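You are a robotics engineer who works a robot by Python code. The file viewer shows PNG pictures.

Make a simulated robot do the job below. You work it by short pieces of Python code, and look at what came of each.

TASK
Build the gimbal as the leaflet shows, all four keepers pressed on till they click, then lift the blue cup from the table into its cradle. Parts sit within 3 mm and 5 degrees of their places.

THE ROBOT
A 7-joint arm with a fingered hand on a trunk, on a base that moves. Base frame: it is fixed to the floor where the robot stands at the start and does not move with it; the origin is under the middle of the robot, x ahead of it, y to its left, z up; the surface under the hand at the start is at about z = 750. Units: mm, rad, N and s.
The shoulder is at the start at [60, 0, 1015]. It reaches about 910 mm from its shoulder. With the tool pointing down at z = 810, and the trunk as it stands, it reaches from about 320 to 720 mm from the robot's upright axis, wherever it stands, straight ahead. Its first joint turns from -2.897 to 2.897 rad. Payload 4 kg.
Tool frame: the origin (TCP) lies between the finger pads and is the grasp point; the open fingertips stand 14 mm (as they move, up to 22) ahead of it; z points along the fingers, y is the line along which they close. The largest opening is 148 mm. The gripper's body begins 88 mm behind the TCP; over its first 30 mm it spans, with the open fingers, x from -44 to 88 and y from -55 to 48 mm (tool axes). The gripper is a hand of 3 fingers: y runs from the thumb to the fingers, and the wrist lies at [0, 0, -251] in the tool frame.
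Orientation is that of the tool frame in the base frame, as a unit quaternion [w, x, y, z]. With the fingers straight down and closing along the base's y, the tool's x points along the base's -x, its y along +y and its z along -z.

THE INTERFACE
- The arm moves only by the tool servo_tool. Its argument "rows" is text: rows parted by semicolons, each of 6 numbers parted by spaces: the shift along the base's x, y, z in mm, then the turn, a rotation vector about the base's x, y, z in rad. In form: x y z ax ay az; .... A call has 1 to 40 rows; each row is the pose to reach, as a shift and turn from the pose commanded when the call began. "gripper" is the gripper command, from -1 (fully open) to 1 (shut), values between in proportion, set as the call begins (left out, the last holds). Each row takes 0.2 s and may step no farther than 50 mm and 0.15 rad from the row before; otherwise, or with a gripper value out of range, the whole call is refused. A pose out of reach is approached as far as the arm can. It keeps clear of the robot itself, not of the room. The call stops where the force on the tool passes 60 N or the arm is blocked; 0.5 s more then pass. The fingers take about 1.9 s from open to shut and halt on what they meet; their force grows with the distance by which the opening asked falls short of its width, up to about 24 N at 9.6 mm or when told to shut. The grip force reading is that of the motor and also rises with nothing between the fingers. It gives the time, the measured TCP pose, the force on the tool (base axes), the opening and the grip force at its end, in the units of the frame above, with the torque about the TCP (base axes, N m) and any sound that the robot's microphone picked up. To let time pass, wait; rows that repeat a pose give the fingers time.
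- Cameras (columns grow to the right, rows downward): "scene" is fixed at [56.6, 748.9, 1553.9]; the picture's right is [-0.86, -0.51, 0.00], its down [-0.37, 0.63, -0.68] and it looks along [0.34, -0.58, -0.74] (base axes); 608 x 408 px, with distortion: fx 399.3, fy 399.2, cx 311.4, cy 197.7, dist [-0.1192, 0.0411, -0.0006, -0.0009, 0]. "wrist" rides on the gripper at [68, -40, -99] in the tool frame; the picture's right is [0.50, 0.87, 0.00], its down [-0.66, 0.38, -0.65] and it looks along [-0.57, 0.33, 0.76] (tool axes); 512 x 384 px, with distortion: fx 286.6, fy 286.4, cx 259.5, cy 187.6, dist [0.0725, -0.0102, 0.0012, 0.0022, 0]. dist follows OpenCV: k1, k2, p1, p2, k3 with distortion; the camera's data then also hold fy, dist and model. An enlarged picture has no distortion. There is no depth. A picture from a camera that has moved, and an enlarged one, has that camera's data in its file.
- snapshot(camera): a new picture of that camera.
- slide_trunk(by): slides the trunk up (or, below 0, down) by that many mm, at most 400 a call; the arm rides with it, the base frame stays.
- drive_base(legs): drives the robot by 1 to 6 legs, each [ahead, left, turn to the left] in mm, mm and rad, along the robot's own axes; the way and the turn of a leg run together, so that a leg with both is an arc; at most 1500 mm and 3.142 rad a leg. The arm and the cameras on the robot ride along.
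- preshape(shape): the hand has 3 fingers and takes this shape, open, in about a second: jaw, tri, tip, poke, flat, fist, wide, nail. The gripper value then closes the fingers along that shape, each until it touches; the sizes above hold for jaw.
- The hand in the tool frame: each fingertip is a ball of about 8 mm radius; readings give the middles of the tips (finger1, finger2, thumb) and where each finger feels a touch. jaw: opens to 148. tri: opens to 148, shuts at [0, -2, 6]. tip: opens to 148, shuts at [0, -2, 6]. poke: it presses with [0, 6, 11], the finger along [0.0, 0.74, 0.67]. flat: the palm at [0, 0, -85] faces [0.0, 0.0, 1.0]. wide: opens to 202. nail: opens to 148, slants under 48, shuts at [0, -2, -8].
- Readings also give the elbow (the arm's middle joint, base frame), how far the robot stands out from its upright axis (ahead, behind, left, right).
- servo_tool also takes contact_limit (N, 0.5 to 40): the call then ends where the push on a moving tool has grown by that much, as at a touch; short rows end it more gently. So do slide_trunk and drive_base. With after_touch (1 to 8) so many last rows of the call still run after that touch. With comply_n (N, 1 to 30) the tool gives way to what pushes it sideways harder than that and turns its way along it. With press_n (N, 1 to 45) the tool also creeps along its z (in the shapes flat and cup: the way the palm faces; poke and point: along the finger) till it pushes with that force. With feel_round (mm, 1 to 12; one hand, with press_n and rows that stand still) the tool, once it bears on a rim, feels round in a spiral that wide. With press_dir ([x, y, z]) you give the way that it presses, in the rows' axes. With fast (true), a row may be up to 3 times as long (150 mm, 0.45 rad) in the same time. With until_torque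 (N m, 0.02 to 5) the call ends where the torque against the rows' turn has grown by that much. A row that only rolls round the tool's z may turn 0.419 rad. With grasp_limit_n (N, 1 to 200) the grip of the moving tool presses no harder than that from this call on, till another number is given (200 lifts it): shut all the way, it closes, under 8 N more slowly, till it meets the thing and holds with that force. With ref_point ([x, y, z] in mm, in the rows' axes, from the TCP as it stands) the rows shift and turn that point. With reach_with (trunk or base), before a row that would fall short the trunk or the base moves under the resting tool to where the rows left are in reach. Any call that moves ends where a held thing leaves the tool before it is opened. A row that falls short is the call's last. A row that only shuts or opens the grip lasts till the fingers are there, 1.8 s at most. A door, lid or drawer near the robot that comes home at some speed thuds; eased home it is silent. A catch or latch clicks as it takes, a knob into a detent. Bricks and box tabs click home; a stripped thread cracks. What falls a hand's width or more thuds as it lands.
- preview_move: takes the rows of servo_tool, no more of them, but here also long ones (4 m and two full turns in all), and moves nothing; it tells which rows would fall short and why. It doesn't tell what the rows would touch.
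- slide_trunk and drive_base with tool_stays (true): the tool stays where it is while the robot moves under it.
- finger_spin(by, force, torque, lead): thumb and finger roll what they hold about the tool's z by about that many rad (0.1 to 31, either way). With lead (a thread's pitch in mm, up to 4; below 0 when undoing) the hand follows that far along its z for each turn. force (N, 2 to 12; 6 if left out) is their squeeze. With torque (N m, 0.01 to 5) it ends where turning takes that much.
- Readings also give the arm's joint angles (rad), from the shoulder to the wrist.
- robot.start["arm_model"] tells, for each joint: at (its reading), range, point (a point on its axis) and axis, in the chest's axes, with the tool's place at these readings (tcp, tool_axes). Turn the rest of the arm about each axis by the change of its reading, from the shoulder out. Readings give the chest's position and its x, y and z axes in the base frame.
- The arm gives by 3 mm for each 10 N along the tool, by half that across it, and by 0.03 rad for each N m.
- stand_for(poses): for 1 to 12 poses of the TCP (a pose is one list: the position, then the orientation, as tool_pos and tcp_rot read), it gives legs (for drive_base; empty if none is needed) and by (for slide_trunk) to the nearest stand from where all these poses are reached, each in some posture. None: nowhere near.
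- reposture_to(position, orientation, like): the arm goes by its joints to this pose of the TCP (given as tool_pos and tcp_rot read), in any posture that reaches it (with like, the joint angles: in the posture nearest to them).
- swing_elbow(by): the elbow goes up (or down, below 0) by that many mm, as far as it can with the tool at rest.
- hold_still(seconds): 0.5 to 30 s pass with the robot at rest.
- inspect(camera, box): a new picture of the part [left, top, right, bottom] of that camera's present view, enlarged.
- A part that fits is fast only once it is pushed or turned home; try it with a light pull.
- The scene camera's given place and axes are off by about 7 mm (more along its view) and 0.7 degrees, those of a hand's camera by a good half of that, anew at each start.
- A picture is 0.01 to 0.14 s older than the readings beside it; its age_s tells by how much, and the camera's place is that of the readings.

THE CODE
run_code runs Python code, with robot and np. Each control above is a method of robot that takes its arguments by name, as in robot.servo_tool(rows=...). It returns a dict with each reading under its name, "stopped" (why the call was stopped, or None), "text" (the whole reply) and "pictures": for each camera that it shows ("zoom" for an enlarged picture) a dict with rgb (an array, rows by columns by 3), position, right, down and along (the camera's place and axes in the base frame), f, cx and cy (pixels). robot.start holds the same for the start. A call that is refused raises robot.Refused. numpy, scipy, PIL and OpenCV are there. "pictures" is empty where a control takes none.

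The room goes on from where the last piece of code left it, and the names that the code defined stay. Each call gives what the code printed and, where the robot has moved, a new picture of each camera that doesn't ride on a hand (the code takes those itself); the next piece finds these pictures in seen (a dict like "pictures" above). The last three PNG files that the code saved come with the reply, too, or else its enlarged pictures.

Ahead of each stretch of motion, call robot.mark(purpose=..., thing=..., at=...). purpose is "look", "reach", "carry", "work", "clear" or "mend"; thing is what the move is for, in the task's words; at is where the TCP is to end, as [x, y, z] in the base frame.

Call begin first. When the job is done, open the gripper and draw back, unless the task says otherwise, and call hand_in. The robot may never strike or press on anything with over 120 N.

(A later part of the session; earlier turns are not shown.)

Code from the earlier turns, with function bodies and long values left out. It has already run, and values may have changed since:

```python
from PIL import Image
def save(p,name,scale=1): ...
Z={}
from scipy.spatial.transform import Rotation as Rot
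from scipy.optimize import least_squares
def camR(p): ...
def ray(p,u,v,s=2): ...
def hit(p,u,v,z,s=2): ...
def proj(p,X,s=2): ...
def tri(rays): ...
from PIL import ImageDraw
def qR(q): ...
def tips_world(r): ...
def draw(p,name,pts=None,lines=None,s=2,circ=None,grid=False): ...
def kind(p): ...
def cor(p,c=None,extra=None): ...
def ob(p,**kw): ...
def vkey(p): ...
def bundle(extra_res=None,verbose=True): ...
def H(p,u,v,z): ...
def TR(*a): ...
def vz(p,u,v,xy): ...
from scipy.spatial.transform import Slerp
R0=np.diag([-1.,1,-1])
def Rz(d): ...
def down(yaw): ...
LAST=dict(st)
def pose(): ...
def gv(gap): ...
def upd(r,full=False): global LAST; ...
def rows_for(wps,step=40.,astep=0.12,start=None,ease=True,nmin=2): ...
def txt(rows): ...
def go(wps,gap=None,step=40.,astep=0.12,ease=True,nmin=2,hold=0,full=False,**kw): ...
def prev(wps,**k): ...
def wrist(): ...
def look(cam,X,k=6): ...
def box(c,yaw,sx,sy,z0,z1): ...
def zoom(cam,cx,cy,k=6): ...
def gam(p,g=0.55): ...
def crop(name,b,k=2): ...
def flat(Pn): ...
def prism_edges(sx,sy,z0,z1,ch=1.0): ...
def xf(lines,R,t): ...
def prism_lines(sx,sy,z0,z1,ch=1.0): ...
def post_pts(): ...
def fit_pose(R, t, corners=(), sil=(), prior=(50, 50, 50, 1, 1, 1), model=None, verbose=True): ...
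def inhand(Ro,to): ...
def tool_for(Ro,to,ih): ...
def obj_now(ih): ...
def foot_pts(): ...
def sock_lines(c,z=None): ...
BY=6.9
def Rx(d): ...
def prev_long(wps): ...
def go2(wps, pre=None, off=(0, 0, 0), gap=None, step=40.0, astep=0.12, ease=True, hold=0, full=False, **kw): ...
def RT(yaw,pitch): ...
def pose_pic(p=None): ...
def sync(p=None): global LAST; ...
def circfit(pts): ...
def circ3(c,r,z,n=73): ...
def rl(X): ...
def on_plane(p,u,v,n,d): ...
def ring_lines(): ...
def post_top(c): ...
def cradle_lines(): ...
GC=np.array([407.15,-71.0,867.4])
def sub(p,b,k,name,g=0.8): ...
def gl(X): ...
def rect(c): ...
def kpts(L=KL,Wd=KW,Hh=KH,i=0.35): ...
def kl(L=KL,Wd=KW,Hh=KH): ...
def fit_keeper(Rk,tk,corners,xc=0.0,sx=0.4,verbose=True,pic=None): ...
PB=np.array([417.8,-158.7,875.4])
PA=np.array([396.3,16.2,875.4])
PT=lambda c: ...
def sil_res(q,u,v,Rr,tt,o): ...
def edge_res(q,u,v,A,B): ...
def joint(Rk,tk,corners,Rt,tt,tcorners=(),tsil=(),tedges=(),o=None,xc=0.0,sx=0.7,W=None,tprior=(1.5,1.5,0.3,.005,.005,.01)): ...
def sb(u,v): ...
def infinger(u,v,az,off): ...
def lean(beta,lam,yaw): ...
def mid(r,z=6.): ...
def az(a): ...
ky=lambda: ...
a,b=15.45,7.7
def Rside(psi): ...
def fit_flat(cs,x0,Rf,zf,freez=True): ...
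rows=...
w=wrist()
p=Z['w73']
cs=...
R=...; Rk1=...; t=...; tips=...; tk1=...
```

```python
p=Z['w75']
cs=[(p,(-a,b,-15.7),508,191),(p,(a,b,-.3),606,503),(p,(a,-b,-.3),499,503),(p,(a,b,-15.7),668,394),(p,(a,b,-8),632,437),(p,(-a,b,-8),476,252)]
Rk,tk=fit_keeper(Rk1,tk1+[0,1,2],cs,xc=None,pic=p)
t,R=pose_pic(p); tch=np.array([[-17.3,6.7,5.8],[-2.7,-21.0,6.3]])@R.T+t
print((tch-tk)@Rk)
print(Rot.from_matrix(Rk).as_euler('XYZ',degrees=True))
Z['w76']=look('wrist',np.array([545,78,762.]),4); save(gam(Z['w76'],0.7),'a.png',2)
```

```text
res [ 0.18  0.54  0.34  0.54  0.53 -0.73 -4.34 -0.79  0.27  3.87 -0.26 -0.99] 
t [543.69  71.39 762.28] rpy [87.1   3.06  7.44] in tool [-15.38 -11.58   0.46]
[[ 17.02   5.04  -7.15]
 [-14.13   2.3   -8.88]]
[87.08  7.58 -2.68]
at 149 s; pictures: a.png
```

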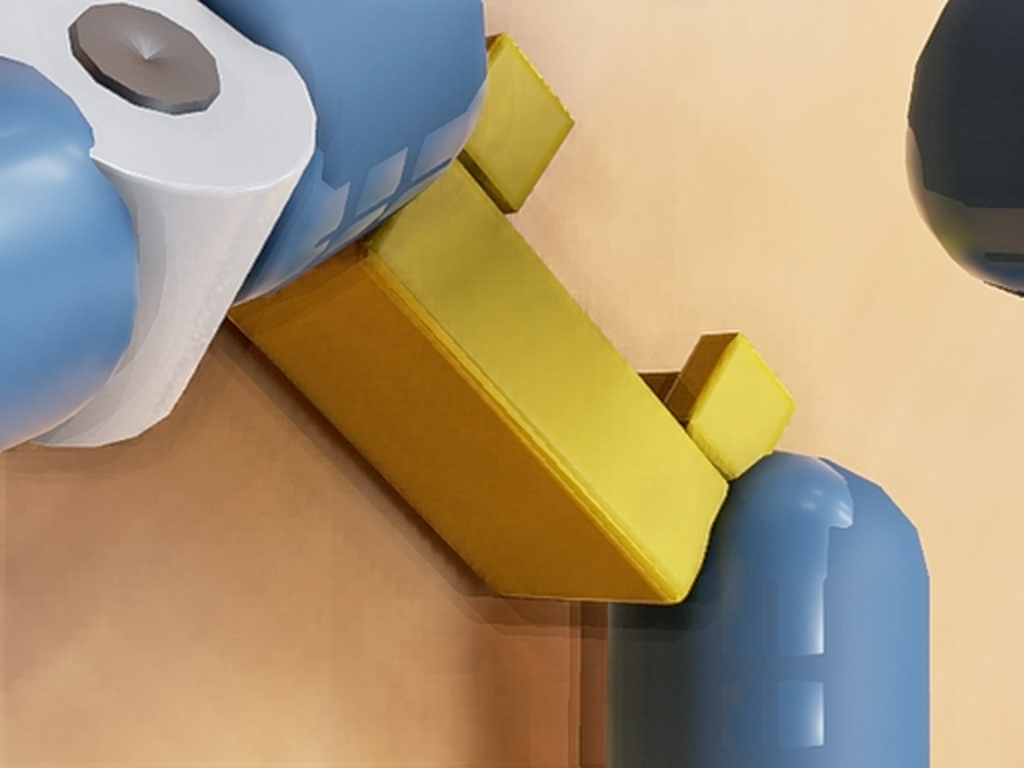

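```python
sync(Z['w75'])
IHy=inhand(Rk,tk)
xp,yp=az(BY),az(BY+90)
FF=np.array(GC)+59.1*xp; FF[2]=875.5; FN=np.array(GC)-59.1*xp; FN[2]=875.5
Rt=np.c_[az(BY-90),az(BY),[0,0,1.]]
Tq,Rq=tool_for(Rt,FF+[0,0,16+14]+4*xp,IHy); print(FF,Tq,Rq[:,2],Rot.from_matrix(Rq@R0.T).as_euler('xyz',degrees=True))
t,R=pose(); sl=Slerp([0,1],Rot.from_matrix([R,Rq]))
wps=[(t+[0,0,25],sl(0.03).as_matrix()),(np.array([548,60,880.]),sl(0.4).as_matrix()),(np.array([520,-25,925.]),sl(0.85).as_matrix()),(Tq,Rq)]
rows=rows_for(wps,step=30,astep=0.12)
hp=[((68,-40,-99),20),((0,0,-100),48),((0,0,-170),35),((0,0,-251),40),((43,25,-42),14),((-43,25,-42),14),((0,-50,-42),14),((17,10,5),11),((-21,12,6),11),((0,-26,6),11),(tuple(IHy[1]+IHy[0]@[0,0,-8]),12)]
obs=[np.array(GC)*[1,1,0]+60*az(k)+[0,0,856] for k in range(0,360,10)]+[np.array(GC)*[1,1,0]+42*az(k)+[0,0,870] for k in range(0,360,10)]+[FF+s*yp-[0,0,4] for s in(-8,0,8)]+[np.array(P_)+s*xp+[0,0,2] for P_ in(PA,PB) for s in(-10,10)]
obs=np.array(obs)
for r_ in rows:
    Rr=Rot.from_rotvec(r_[3:]).as_matrix()@R; tt=t+r_[:3]
    dd=[np.linalg.norm(obs-(tt+Rr@np.array(c_)),axis=1).min()-rad-6 for c_,rad in hp]
    print(tt.round(0),(tt-251*Rr[:,2]).round(0),int(np.argmin(dd)),round(min(dd)))
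prev(wps,step=30)
```

```text
[465.82 -63.9  875.5 ] [487.27 -63.34 897.4 ] [-0.44 -0.13 -0.89] [ -11.18  -24.9  -138.79]
[545.  81. 793.] [ 560. -134.  922.] 0 31
[545.  81. 811.] [ 555. -128.  951.] 1 45
[546.  79. 827.] [ 550. -119.  981.] 1 47
[546.  77. 841.] [ 546. -109. 1009.] 1 53
[547.  74. 852.] [ 544.  -99. 1034.] 1 60
[547.  70. 862.] [ 544.  -89. 1056.] 6 68
[548.  66. 870.] [ 545.  -78. 1076.] 6 75
[548.  61. 878.] [ 548.  -67. 1094.] 6 82
[548.  56. 886.] [ 551.  -56. 1111.] 6 88
[546.  48. 894.] [ 555.  -47. 1126.] 6 93
[544.  39. 901.] [ 560.  -40. 1139.] 10 89
[541.  28. 908.] [ 565.  -34. 1150.] 10 84
[537.  17. 915.] [ 571.  -30. 1159.] 10 77
[533.   4. 920.] [ 577.  -27. 1165.] 8 69
[527.  -9. 923.] [ 584.  -25. 1167.] 10 61
[522. -21. 925.] [ 591.  -24. 1166.] 10 54
[514. -34. 922.] [ 596.  -24. 1159.] 10 44
[502. -48. 912.] [ 598.  -27. 1143.] 10 26
[492. -59. 902.] [ 597.  -30. 1127.] 10 14
[487. -63. 897.] [ 597.  -32. 1121.] 10 8
every row is in reach
fingertips at the last pose, as now bent (base frame): [[502.0, -62.0, 887.0], [477.0, -87.0, 900.0], [469.0, -44.0, 898.0]]
at 149 s; pictures: scene
```

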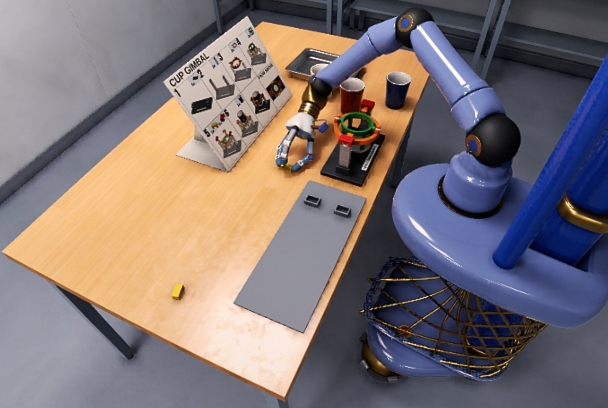

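```python
robot.mark(purpose='carry',thing='first yellow keeper',at=[float(x) for x in Tq])
go([(t+[0,0,30],sl(0.04).as_matrix())],step=12,full=True)
Ro,to=obj_now(IHy)
Z['w78']=look('wrist',to+Ro@[0,0,-8],4); sync(Z['w78']); Ro,to=obj_now(IHy)
draw(cor(gam(Z['w78'],0.7)),'a.png',lines=xf(ky(),Ro,to))
```

```text
t: 150.5
tool_pos: [545.8, 79.8, 809.7]
tcp_rot: [-0.263, 0.438, 0.76, 0.402]
contact_force: [-0.3, -0.1, -0.6]
moment: [0.0, 0.03, -0.01]
finger_gap: 34.6
finger_force: 3.4
shape: jaw
fingertips: [[17.2, 10.7, 5.0], [-20.9, 12.0, 6.2], [-0.5, -26.7, 5.8]]
touch: [-, [-18.7, 6.5, 6.3], [-2.8, -21.3, 6.6]]
joint angles: [0.66, 1.042, 0.595, 1.571, 0.513, 1.031, -1.122]
elbow: [313.2, -172.1, 1154.2]
joints allow a turn about the tool's z of: [4.538, -2.967]
trunk travel left (down, up): [-450.0, 140.0]
robot x, y, heading: [-0.7, 0.2, 0.0]
stands out: [613.0, 285.0, 327.0, 261.0]
chest position: [0.7, -0.7, 1014.6]
chest axes: [[1.0, 0.0, -0.0002], [0.0, 1.0, 0.0], [0.0002, 0.0, 1.0]]
at 151 s; pictures: scene, a.png
```

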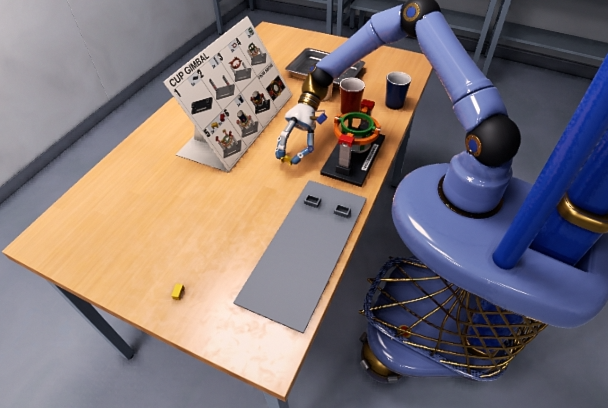

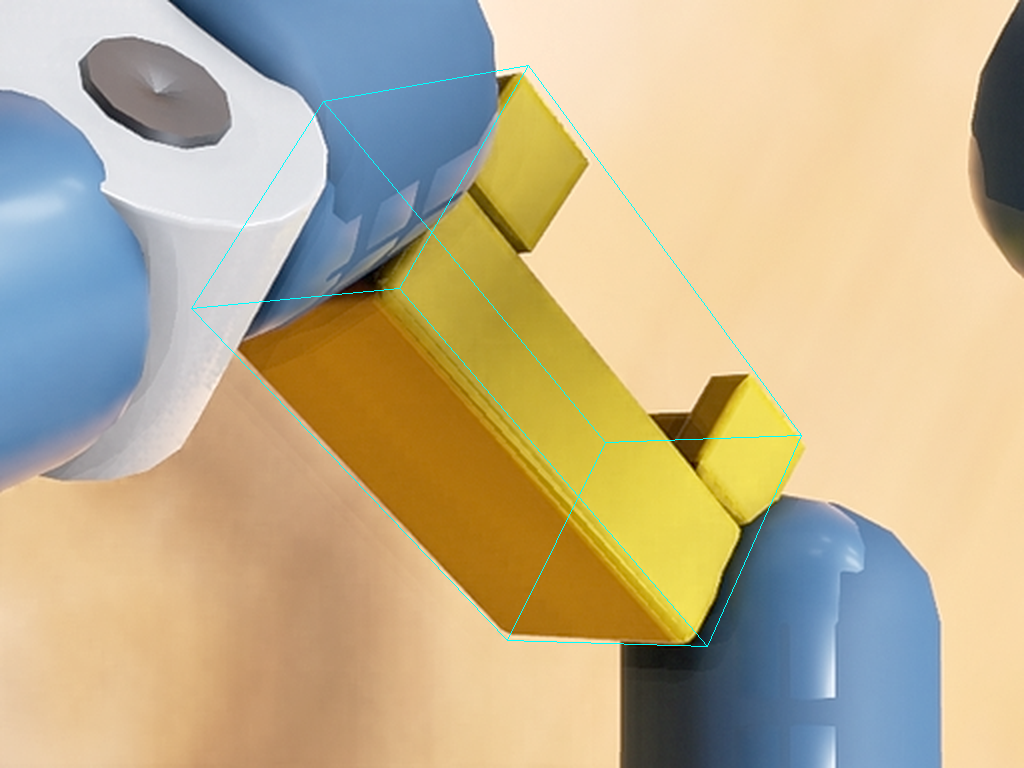

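```python
go(wps[1:],step=30,astep=0.12)
print(LAST['fingertips'],LAST.get('touch'))
Ro,to=obj_now(IHy)
Z['w79']=look('wrist',to+[0,0,-22],2.2); sync(Z['w79']); Ro,to=obj_now(IHy); print(to)
fork=lambda F: xf(box((0,0),0,24,9.5,-15.5,0),Rt,F)
draw(cor(gam(Z['w79'],0.75)),'a.png',lines=xf(ky(),Ro,to)+fork(FF))
Z['s79']=look('scene',to+[0,0,-22],6); draw(cor(Z['s79']),'b.png',lines=xf(ky(),Ro,to)+fork(FF))
```

```text
t 154.8 pos [485.8 -63.  899.6] rpy [ -11.24  -25.21 -138.78] F [0.1, 1.0, 0.0] M [0.0, -0.01, -0.01] gap 33.5 grip 3.5 stop None {'touch': [None, [-17.2, 8.0, 5.1], [-2.6, -21.2, 6.0]], "joints allow a turn about the tool's z of": [2.967, -4.538]}
[[14.4, 9.0, 3.5], [-20.0, 13.3, 6.4], [-0.3, -25.8, 6.2]] [None, [-17.2, 8.0, 5.1], [-2.6, -21.2, 6.0]]
[470.49 -63.18 908.09]
at 155 s; pictures: scene, a.png, b.png
```

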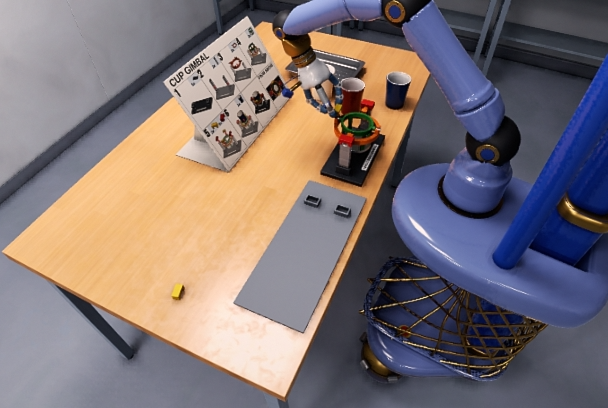

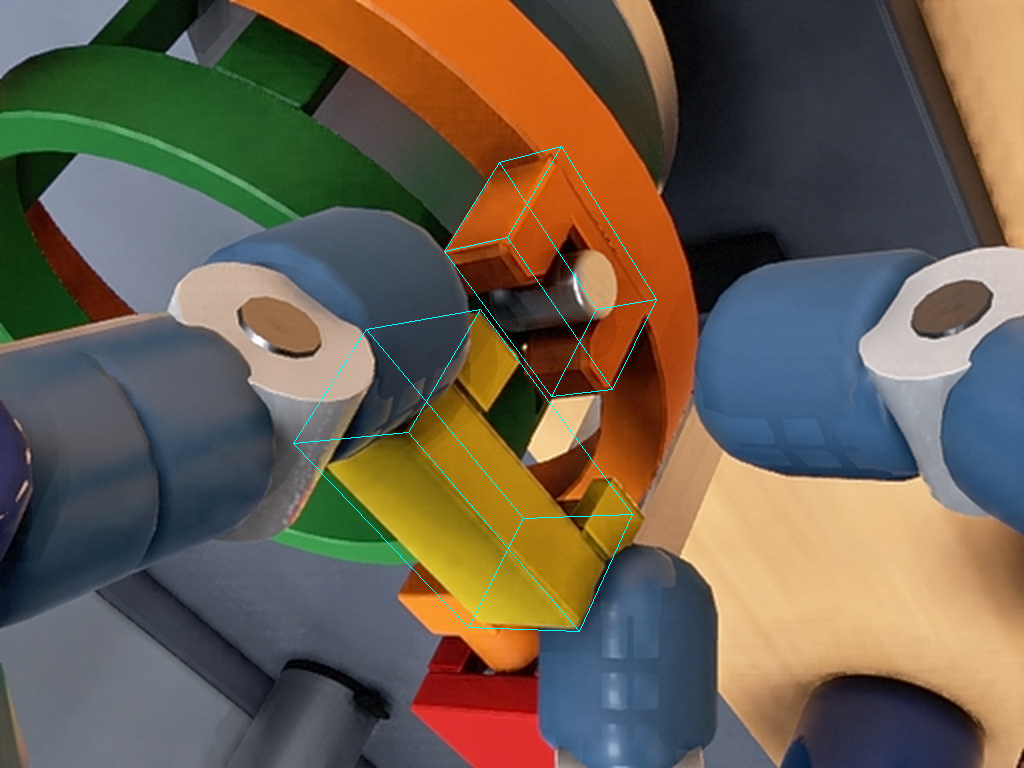

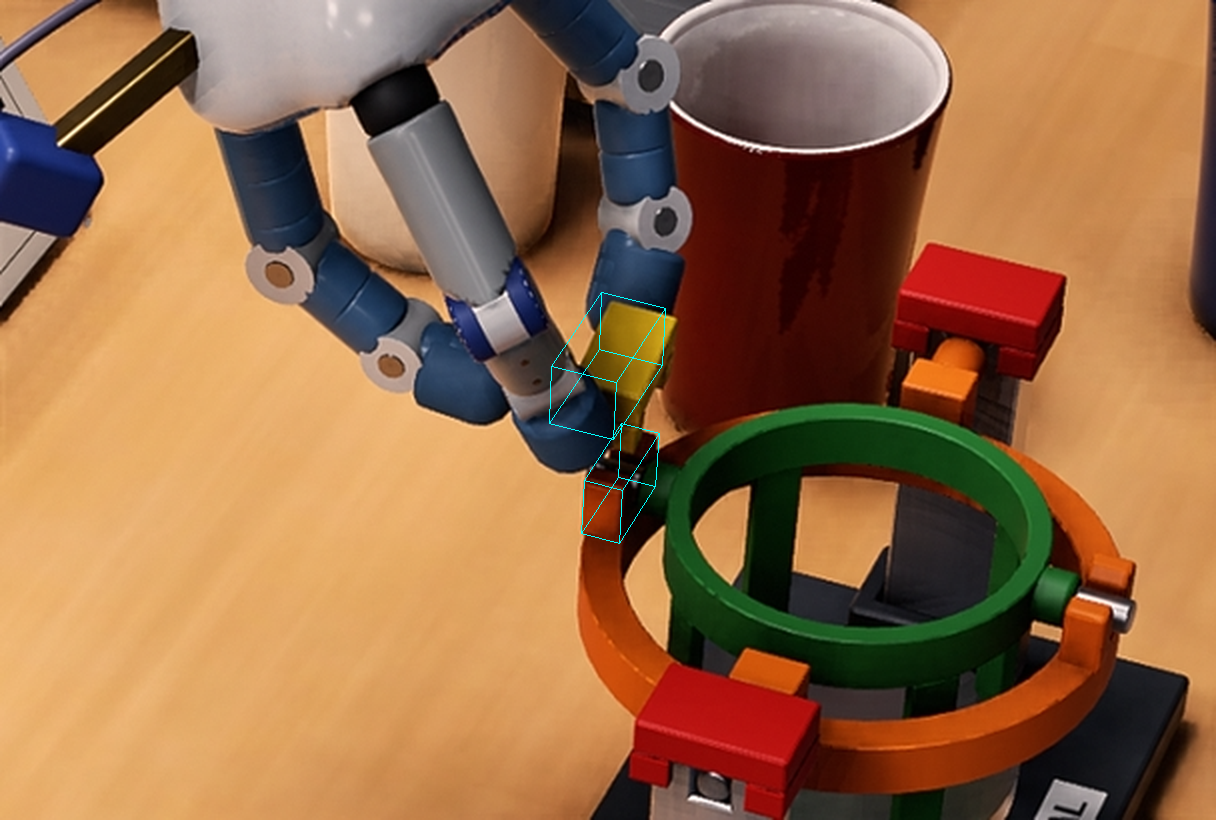

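```python
Z['w80']=look('wrist',to+[0,0,-10],4); save(gam(Z['w80'],0.65),'a.png',2)
Z['w80f']=look('wrist',FF+[0,0,-6],5); save(gam(Z['w80f'],0.7),'b.png',2)
Z['s80']=Z['s79']; sub(Z['s80'],(540,270,720,470),4,'c.png',0.7)
r=robot.snapshot(camera='wrist'); print(r['text'])
```

```text
taken
at 155 s; pictures: a.png, b.png, c.png
```

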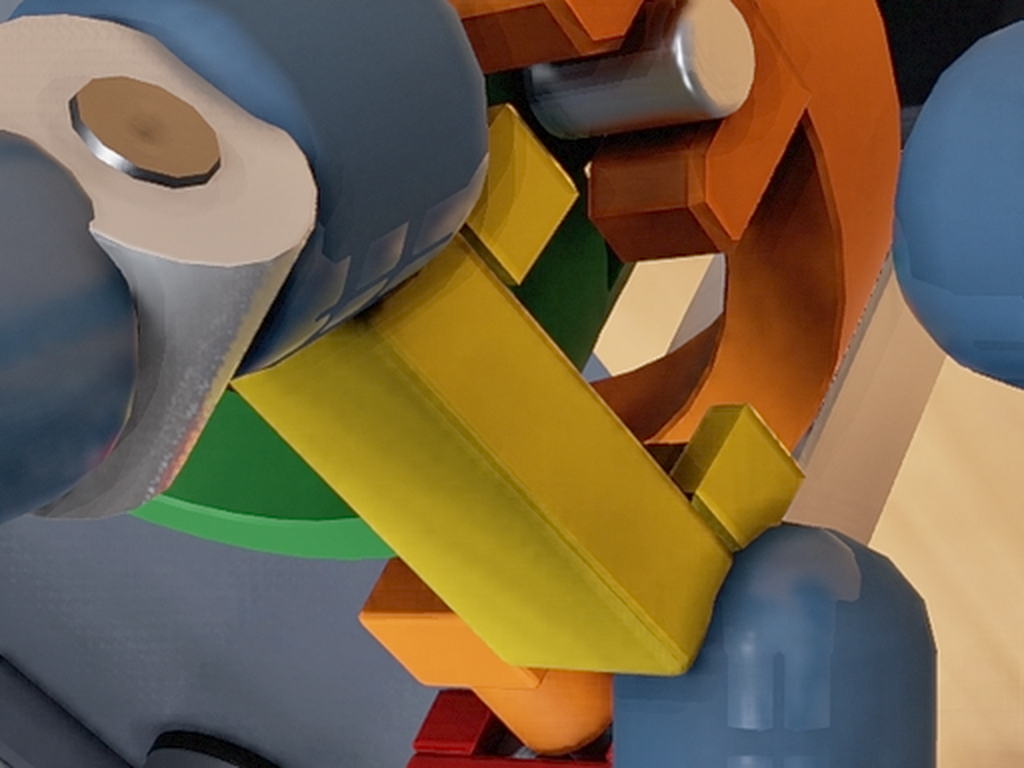

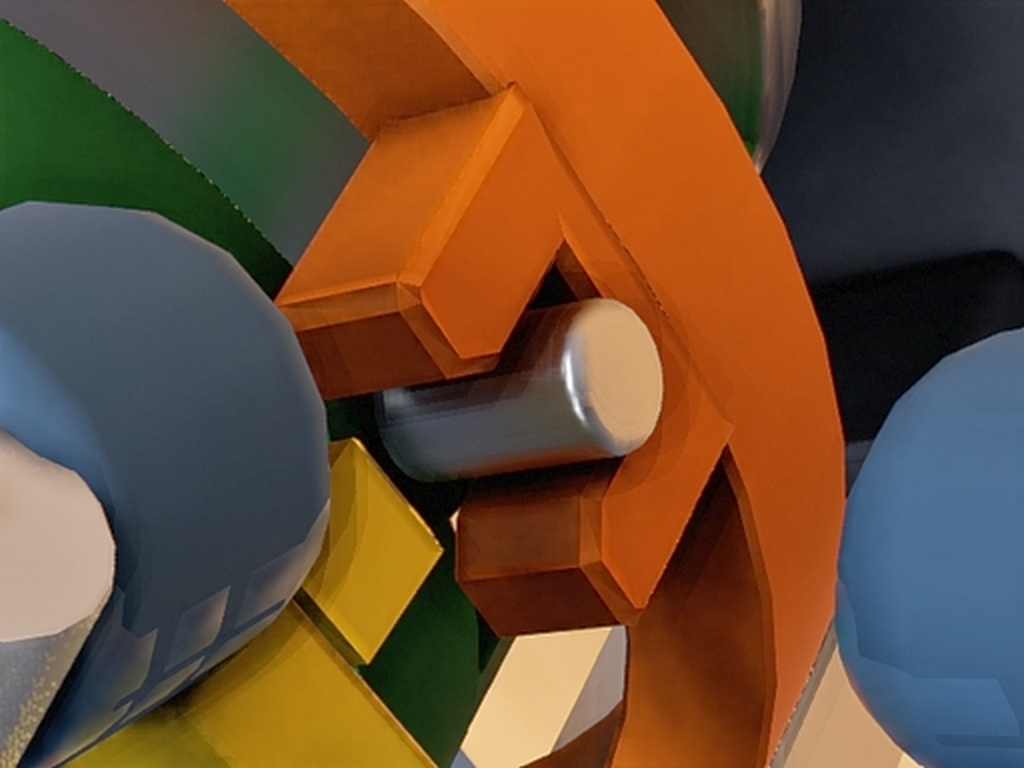

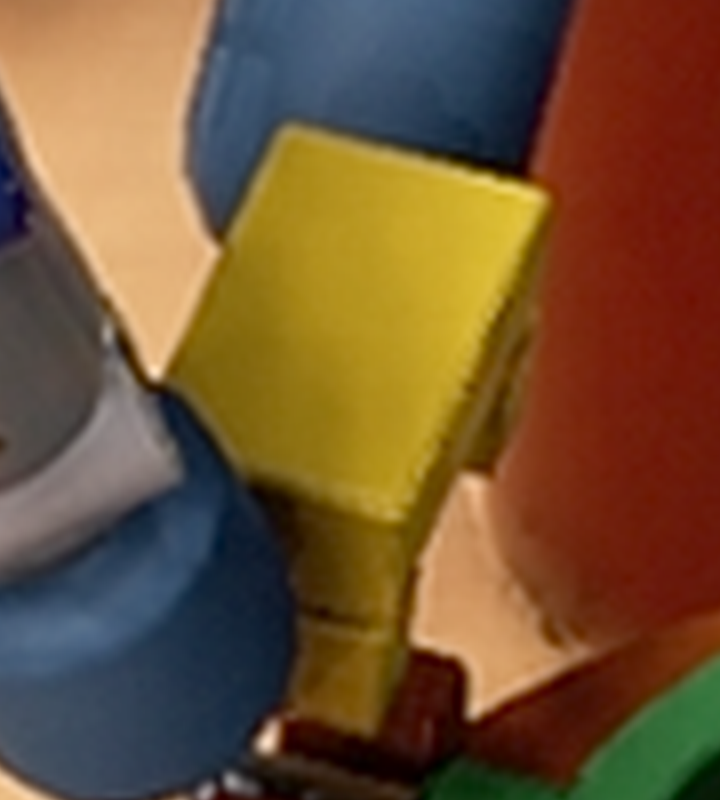

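```python
pw,pf,ps=Z['w80'],Z['w80f'],Z['s80']
def S(u,v): return (540+u/4,270+v/4)
def fitK(R0_,t0_,cw,cs_=(),dims=(31.5,16,16),edges=(),verbose=True,free=False,so=(0,0),sso=4):
    # model points given as (sx,sy,z or frac, inset from the end)
    def res(x):
        Rr=Rot.from_rotvec(x[3:6]).as_matrix()@R0_; tt=t0_+x[:3]; L,W,Hh=np.array(dims)+x[6:9]
        out=[x[6:9]/(0.4 if free else 0.01),x[9:10]/1.,(x[10:12]-so)/sso,x[:3]/20]
        f=lambda m: Rr@np.array([m[0]*(L/2-0.2-m[3]*(7.3+x[9])),m[1]*(W/2-0.2),-0.2-m[2]*(Hh-0.4)])+tt
        for q,m,u,v in cw: out.append((proj(cor(q),f(m))[0]-[u,v])/2.5)
        for q,m,u,v in cs_: out.append((proj(cor(q),f(m))[0]+x[10:12]-[u,v])/1.2)
        for q,m1,m2,u,v in edges:
            A,B=proj(cor(q),np.array([f(m1),f(m2)])); n=(B-A)[::-1]*[1,-1]; n/=np.linalg.norm(n); out.append([(np.array([u,v])-A)@n/2.5])
        return np.concatenate(out)
    s=least_squares(res,np.zeros(12),x_scale=[1,1,1,.01,.01,.01,1,1,1,1,1,1],loss='soft_l1'); x=s.x
    Rr=Rot.from_rotvec(x[3:6]).as_matrix()@R0_; tt=t0_+x[:3]
    if verbose: print('res',s.fun[9:].round(1),'\ndims',np.array(dims)+x[6:9],x[9:],'\nsd',np.sqrt(np.diag(np.linalg.pinv(s.jac.T@s.jac)))[:6]*[1,1,1,57.3,57.3,57.3])
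    return Rr,tt
cw=[(pw,(1,1,0,0),688,674),(pw,(1,-1,0,0),506,666),(pw,(1,1,.5,0),738,552),(pw,(1,1,1,0),805,478),(pw,(-1,1,1,0),509,103),(pw,(-1,1,1,1),579,194),(pw,(-1,1,.5,1),520,284),(pw,(1,1,1,1),750,404),(pw,(1,1,.5,1),694,495)]
ed=[(pw,(1,-1,0,0),(-1,-1,0,0),231,382),(pw,(1,1,0,0),(-1,1,0,0),362,325)]
cs_=[(ps,(1,1,0,0),*S(283,123)),(ps,(1,-1,0,0),*S(552,195)),(ps,(-1,-1,0,0),*S(405,520)),(ps,(-1,-1,1,0),*S(378,738)),(ps,(-1,-1,.5,0),*S(400,628))]
for fr,c_ in [(False,()),(False,cs_),(True,cs_)]:
    Rk,tk=fitK(Ro,to,cw,c_,edges=ed,free=fr)
    print('  rel rot',np.degrees(Rot.from_matrix(Rt.T@Rk).as_rotvec()),'legs centre rel fork',Rt.T@(tk+Rk@[0,0,-16]-FF))
cf=[(pf,(-1,1,1,0),515,83),(pf,(1,1,1,0),733,425),(pf,(-1,1,0,0),405,293),(pf,(1,1,0,0),637,620),(pf,(-1,-1,0,0),272,307),(pf,(1,-1,0,0),500,638)]
def fitF(cf,F,Rt,dims=(24,9.5,15.5)):
    def res(x):
        L,W,Hh=np.array(dims)+x[3:6]; out=[x[3:6]/0.5,x[2:3]/0.7,x[:2]/3]
        for q,m,u,v in cf:
            i=0.1 if m[2] else 0.45
            out.append((proj(cor(q),F+x[:3]+Rt@np.array([m[0]*(L/2-i),m[1]*(W/2-i),-m[2]*Hh-(1-m[2])*i]))[0]-[u,v])/3)
        return np.concatenate(out)
    s=least_squares(res,np.zeros(6),loss='soft_l1'); print(s.fun.round(1),'shift',Rt.T@s.x[:3],'dims',np.array(dims)+s.x[3:]); return F+s.x[:3]
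Ff=fitF(cf,FF,Rt)
print(pose_pic(pw)[0],pose_pic(pf)[0])
draw(cor(gam(pw,0.7)),'a.png',lines=xf(ky(),Rk,tk)+fork(Ff)); draw(cor(ps),'b.png',lines=xf(ky(),Rk,tk)+fork(Ff))
```

```text
res [ 0.6  2.5  1.4 -0.7  3.6  9.  -1.4 -1.7  0.2 -0.2 -0.1 -1.3 -3.3  4.4 -1.7 -0.5 -2.4  3.8  0.8  1.7] 
dims [31.5 16.  16. ] [-0.67  0.    0.  ] 
sd [0.63 0.68 0.59 0.71 0.94 0.86]
  rel rot [ 4.76 -0.9   3.35] legs centre rel fork [-0.02  6.28 16.43]
res [ 0.2 -0.1  5.  -0.1  3.7  8.2 -0.7 -0.6 -0.1  0.1 -0.1 -0.8 -3.7  2.3 -1.8 -0.3 -3.   2.   2.   1.  -0.7 -0.5  0.4  0.5 -0.1 -1.4 -1.6 -0.2  5.1
  4.8] 
dims [31.5 16.  16. ] [-0.58  8.21  7.46] 
sd [0.44 0.48 0.41 0.46 0.72 0.59]
  rel rot [ 4.84 -3.07  6.17] legs centre rel fork [ 2.27  4.17 14.55]
res [ 0.   0.3  0.6 -0.2  3.8  7.6 -0.5 -2.1  0.6  0.3 -0.1 -1.7 -3.9  2.6 -1.  -0.8 -2.3  2.4 -0.7  0.2  0.4 -0.1  1.   0.   0.1 -0.5 -1.2  0.1  0.6
  3.2] 
dims [31.57 17.11 16.4 ] [-0.7   1.6   6.07] 
sd [0.55 0.61 0.42 0.43 0.64 0.48]
  rel rot [ 4.79 -2.55  5.87] legs centre rel fork [ 2.77  3.05 14.28]
[ 0.5  0.5  0.1  0.4 -0.4 -0.3  1.8  0.3  0.8  0.6 -1.2 -1.  -1.9 -0.3 -0.6  3.3  1.5 -1.9] shift [ 0.69 -1.39  0.28] dims [24.27  9.74 15.54]
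[487.93 -63.11 899.92] [487.93 -63.11 899.92]
at 155 s; pictures: a.png, b.png
```

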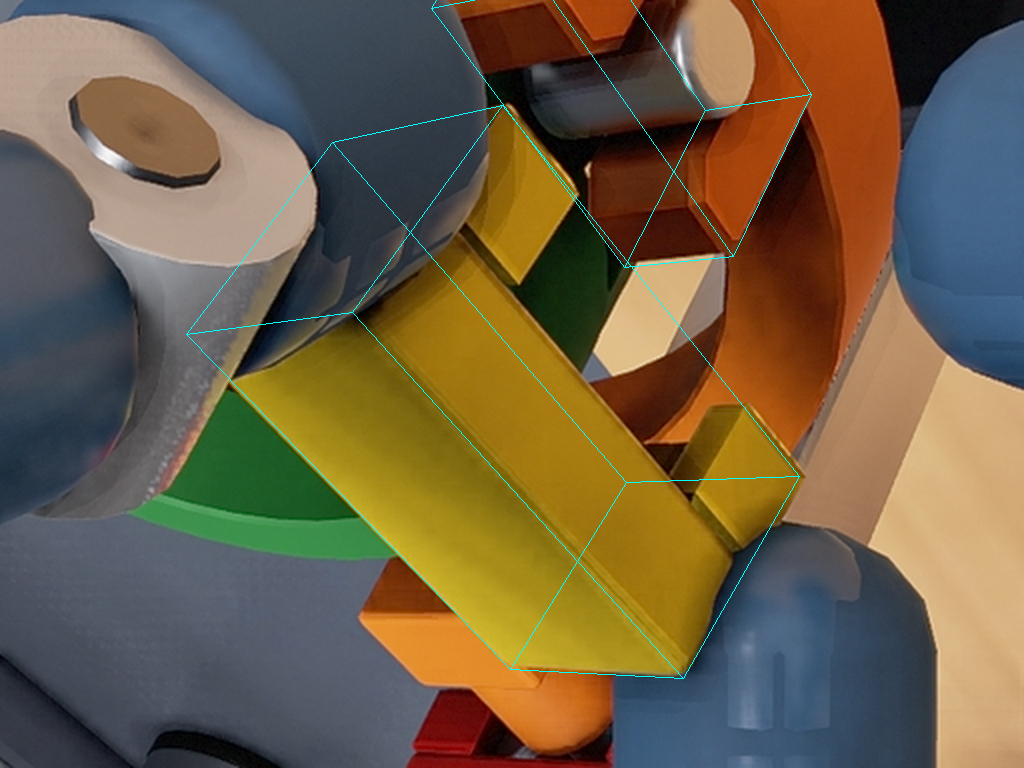

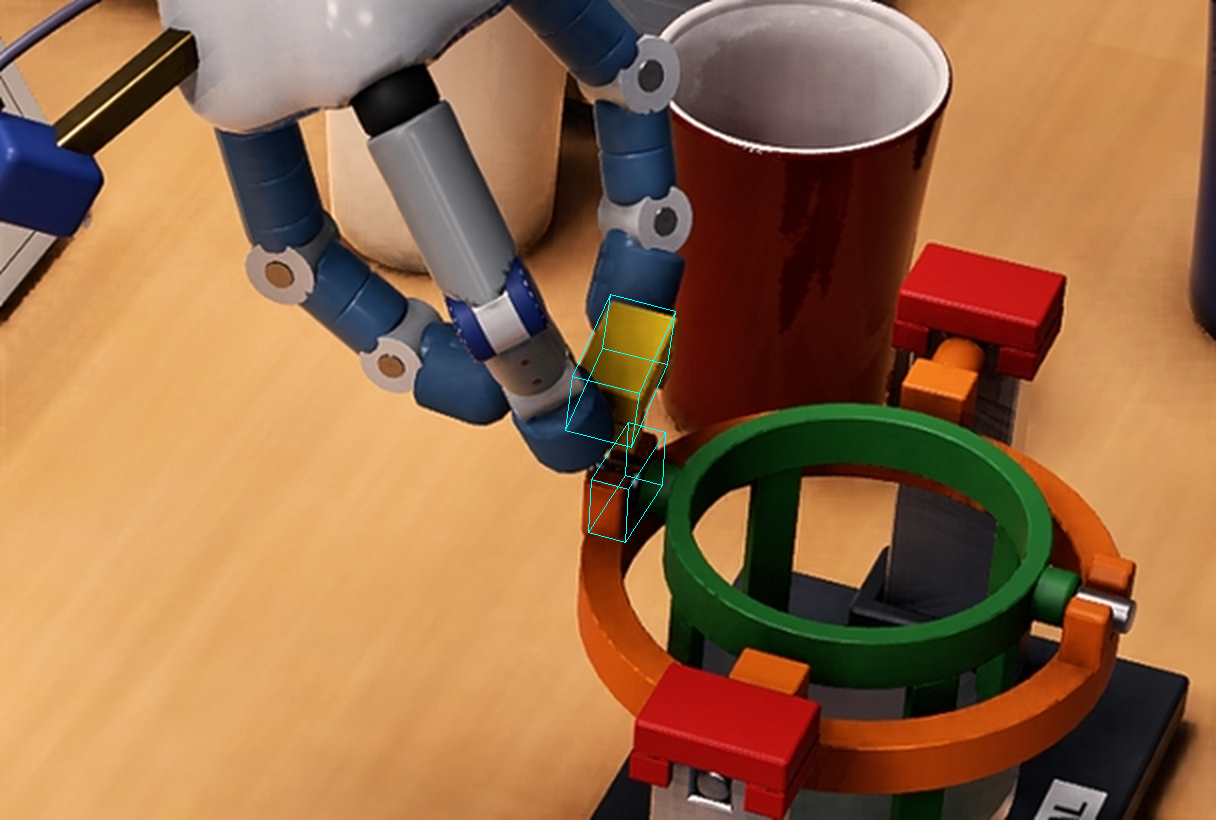

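```python
import cv2
from scipy.spatial import ConvexHull
from scipy.ndimage import map_coordinates, gaussian_filter
def cbox(lo,hi,c):
    lo=np.array(lo,float);hi=np.array(hi,float);m=(lo+hi)/2;h=np.abs(hi-lo)/2;out=[]
    for sx in(-1,1):
        for sy in(-1,1):
            for sz in(-1,1):
                for k in range(3):
                    v=h-c; v[k]=h[k]; out.append(m+v*[sx,sy,sz])
    return np.array(out)
def kmodel(d):
    a1,b1,h1,c1,a2,b2,Hh,lw,tw=d; out=[cbox((-a1,-b1,-h1),(a1,b1,0),c1)]
    for s in(-1,1):
        out.append(cbox((s*(a2-tw),-b2,-Hh),(s*a2,b2,-h1),0.3))
        for q in(-1,1): out.append(cbox((s*(a2-lw),q*(b2-tw),-Hh),(s*a2,q*b2,-h1),0.3))
    return out
def sdf(c,parts,Rr,tt,uv):
    D=[]
    for V in parts:
        e=ConvexHull(proj(c,V@Rr.T+tt)).equations; D.append((uv@e[:,:2].T+e[:,2]).max(1))
    return np.min(D,0)
def outline(c,parts,Rr,tt,sp=9):
    pts=[];ns=[]
    for V in parts:
        q=proj(c,V@Rr.T+tt); h=q[ConvexHull(q).vertices]
        for A,B in zip(h,np.roll(h,-1,0)):
            L=np.linalg.norm(B-A)
            if L<25: continue
            n=np.array([(B-A)[1],-(B-A)[0]])/L
            for s in np.arange(8,L-8,sp): pts.append(A+(B-A)*s/L); ns.append(n)
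    pts=np.array(pts);ns=np.array(ns); k=sdf(c,parts,Rr,tt,pts+ns*7)>5
    return pts[k],ns[k]
def edgepts(p,parts,Rr,tt,rng=14,outside=None):
    c=cor(p); rgb=gam(p,0.7)['rgb']; lab=cv2.cvtColor(rgb,cv2.COLOR_RGB2LAB).astype(float); lab=gaussian_filter(lab,(0.7,0.7,0))
    hsv=cv2.cvtColor(rgb,cv2.COLOR_RGB2HSV).astype(float)
    pts,ns=outline(c,parts,Rr,tt); out=[]; s=np.arange(-rng,rng+.1,0.5); Hh,W=rgb.shape[:2]
    smp=lambda im,q: np.stack([map_coordinates(im[...,k],[q[:,1]/2-.5,q[:,0]/2-.5],order=1) for k in range(3)],1)
    for P_,n in zip(pts,ns):
        if not(20<P_[0]<2*W-20 and 20<P_[1]<2*Hh-20): continue
        v=smp(lab,P_+s[:,None]*n); g=np.linalg.norm((v[4:]-v[:-4])*[0.6,1.5,1.5],axis=1); i=np.argmax(g)
        if i<2 or i>len(g)-3 or g[i]<6: continue
        q=P_+s[i+2]*n; hi_,ho=smp(hsv,np.array([q-5*n,q+5*n])); lo_=smp(lab,np.array([q+5*n]))[0]
        if not(14<hi_[0]<33 and hi_[1]>140): continue
        if outside=='nofinger' and lo_[2]<132 and lo_[1]>118: continue
        if 22<ho[0]<33 and ho[1]>170: continue
        out.append(q)
    return np.array(out)
d0=np.array([15.75,8.1,8.2,0.6,15.8,8.1,16.3,7.0,3.0])
views={'w63y':(Rside(-9.7),np.array([411.5,54.5,757.5])),'w71':(Rside(5),np.array([544.62,70.02,761.6])),'w73':(Rside(5.95),np.array([544.75,70.71,761.05]))}
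def show(p,parts,Rr,tt,E,name):
    im=Image.fromarray(gam(p,0.7)['rgb']); im=im.resize((im.width*2,im.height*2),Image.LANCZOS); d=ImageDraw.Draw(im)
    for u,v in outline(cor(p),parts,Rr,tt,4)[0]: d.point([u,v],fill=(0,255,255)); d.point([u+1,v],fill=(0,255,255))
    for u,v in E: d.ellipse([u-1.5,v-1.5,u+1.5,v+1.5],fill=(255,0,0))
    im.save(name)
EP={k:edgepts(Z[k],kmodel(d0),*v,rng=18 if k=='w63y' else 10,outside='nofinger') for k,v in views.items()}
EP['w80']=edgepts(Z['w80'],kmodel(d0),Rk,tk,rng=16,outside='nofinger')
show(Z['w63y'],kmodel(d0),*views['w63y'],EP['w63y'],'a.png'); show(Z['w73'],kmodel(d0),*views['w73'],EP['w73'],'b.png'); show(Z['w80'],kmodel(d0),Rk,tk,EP['w80'],'c.png')
```

```text
at 155 s; pictures: a.png, b.png, c.png
```

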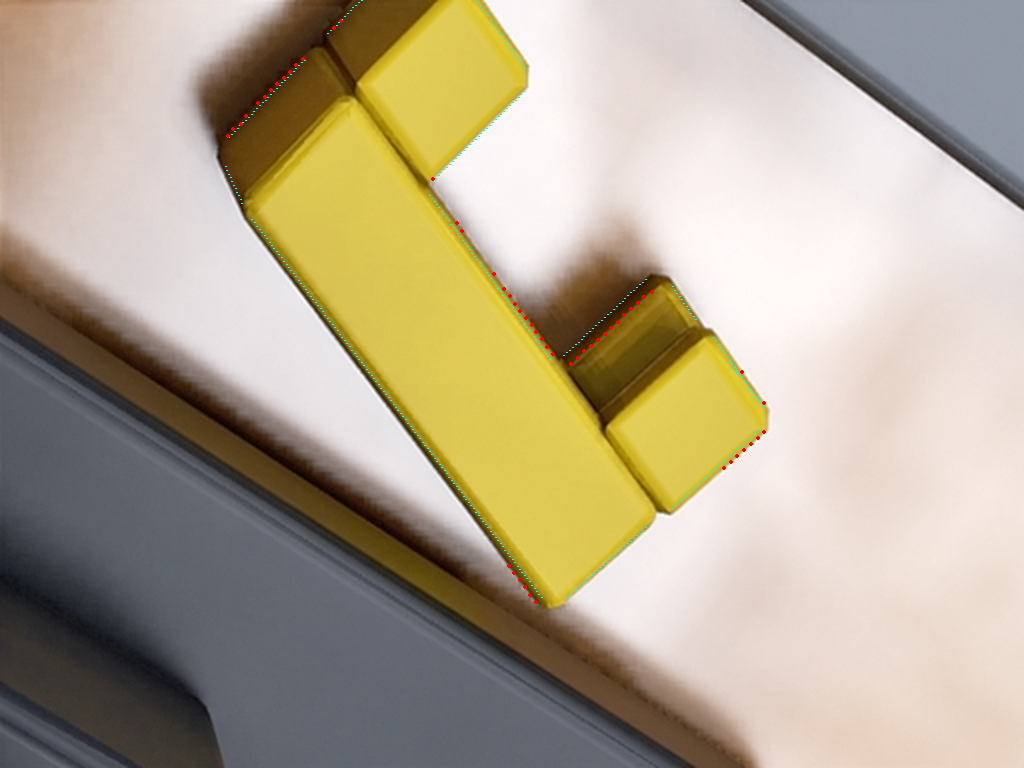

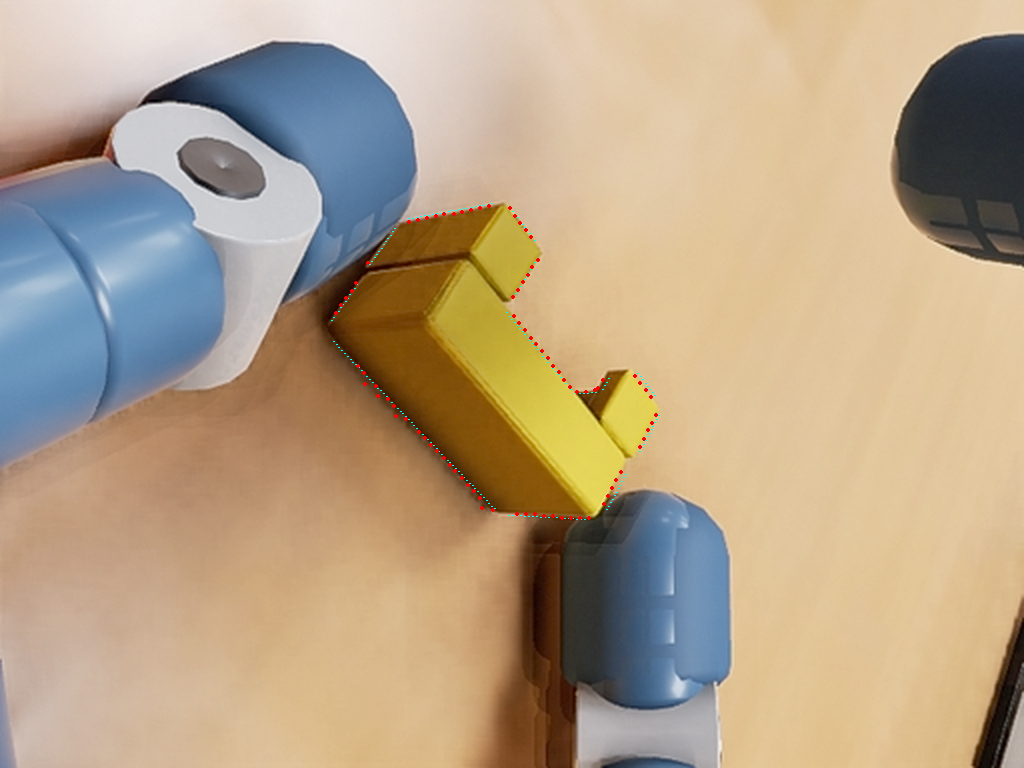

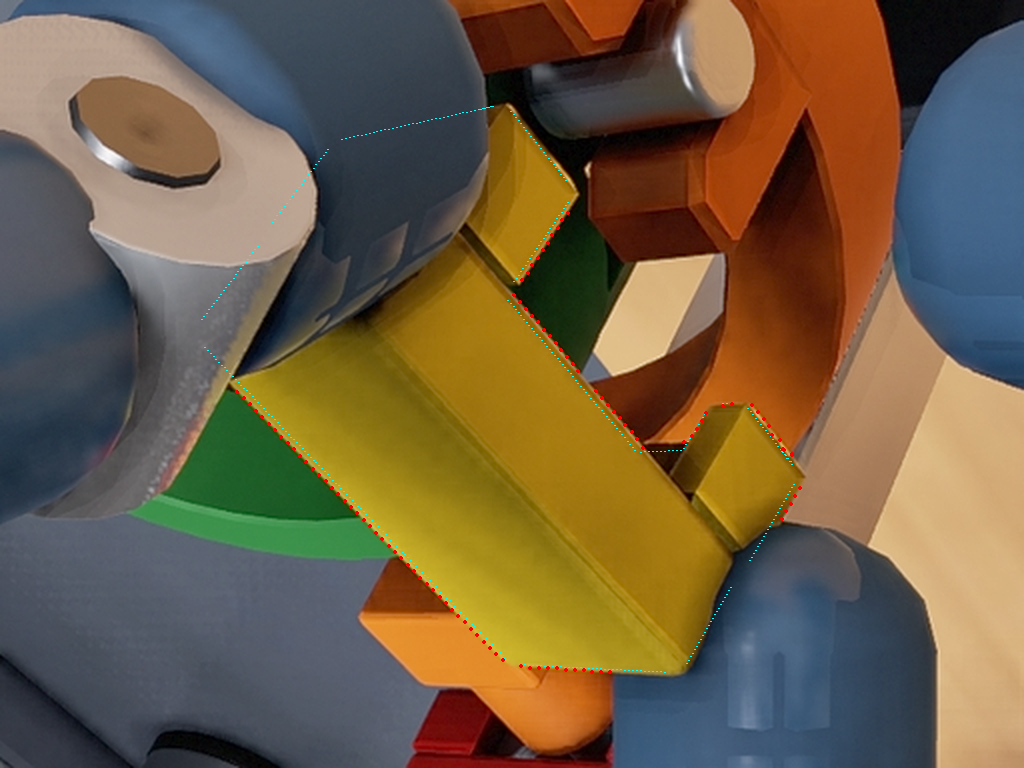

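```python
EP['w80']=np.vstack([EP['w80'],[(522,119),(535,136),(548,153),(562,171),(499,106),(660,443),(678,443)]])
EP['w63y']=np.vstack([[q for q in EP['w63y'] if not(560<q[0]<660 and 280<q[1]<370 and q[0]+q[1]>925)],[(300,287),(400,420),(500,549),(600,568),(630,541),(480,135),(500,118),(500,28),(512,45),(690,305),(590,330),(620,304)]])
views['w80']=(Rk,tk); keys=list(views)
def resJ(x):
    d=d0+x[:9]; parts=kmodel(d); out=[x[:9]/np.array([.25,.5,.5,.3,.4,.5,.5,.5,.5])]
    for i,k in enumerate(keys):
        y=x[9+6*i:15+6*i]; R_,t_=views[k]; Rr=Rot.from_rotvec(y[3:]).as_matrix()@R_; tt=t_+y[:3]
        out.append(sdf(cor(Z[k]),parts,Rr,tt,EP[k])/(2.5 if k in('w63y','w80') else 2))
        if k!='w80': out+= [y[3:5]/0.01,[(tt[2]-d[1]-749.8)/1.3]]
    return np.concatenate(out)
s=least_squares(resJ,np.zeros(9+6*len(keys)),x_scale=[1]*9+[1,1,1,.02,.02,.02]*len(keys),loss='soft_l1',diff_step=None); x=s.x
dK=d0+x[:9]; print(dK,np.std(s.fun)); sd=np.sqrt(np.diag(np.linalg.pinv(s.jac.T@s.jac)))
for i,k in enumerate(keys):
    y=x[9+6*i:15+6*i]; print(k,views[k][1]+y[:3],np.degrees(y[3:]),sd[9+6*i:15+6*i]*[1,1,1,57,57,57])
Rk2=Rot.from_rotvec(y[3:]).as_matrix()@Rk; tk2=tk+y[:3]
print('rel rot',np.degrees(Rot.from_matrix(Rt.T@Rk2).as_rotvec()),'legs centre rel fork',Rt.T@(tk2+Rk2@[0,0,-16]-Ff))
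t,R=pose_pic(pw); print('touch in keeper',(np.array(LAST['touch'][1:])@R.T+t-tk2)@Rk2)
show(pw,kmodel(dK),Rk2,tk2,EP['w80'],'a.png'); show(ps,kmodel(dK),Rk2,tk2,[],'b.png')
Image.open('b.png').crop((520,250,740,560)).resize((880,1240),Image.LANCZOS).save('b.png')
```

```text
[15.8   8.49  8.85  0.75 15.84  8.56 16.46  6.99  3.58] 0.48085071103253746
w63y [411.22  54.34 758.41] [-0.54 -0.21 -0.53] [0.28 0.14 1.07 0.47 0.39 0.25]
w71 [546.02  71.1  759.07] [ 0.28 -0.38 -0.58] [0.35 0.41 0.63 0.46 0.45 0.37]
w73 [545.91  72.17 758.34] [ 0.22 -0.15 -1.11] [0.32 0.36 0.55 0.43 0.35 0.35]
w80 [468.15 -65.63 906.23] [ 0.73  0.02 -0.41] [0.5  0.53 0.39 0.31 0.5  0.39]
rel rot [ 4.88 -1.84  5.42] legs centre rel fork [ 1.76  4.87 14.51]
touch in keeper [[ 16.44   6.67  -6.09]
 [-16.2    5.95  -6.75]]
at 155 s; pictures: a.png, b.png
```

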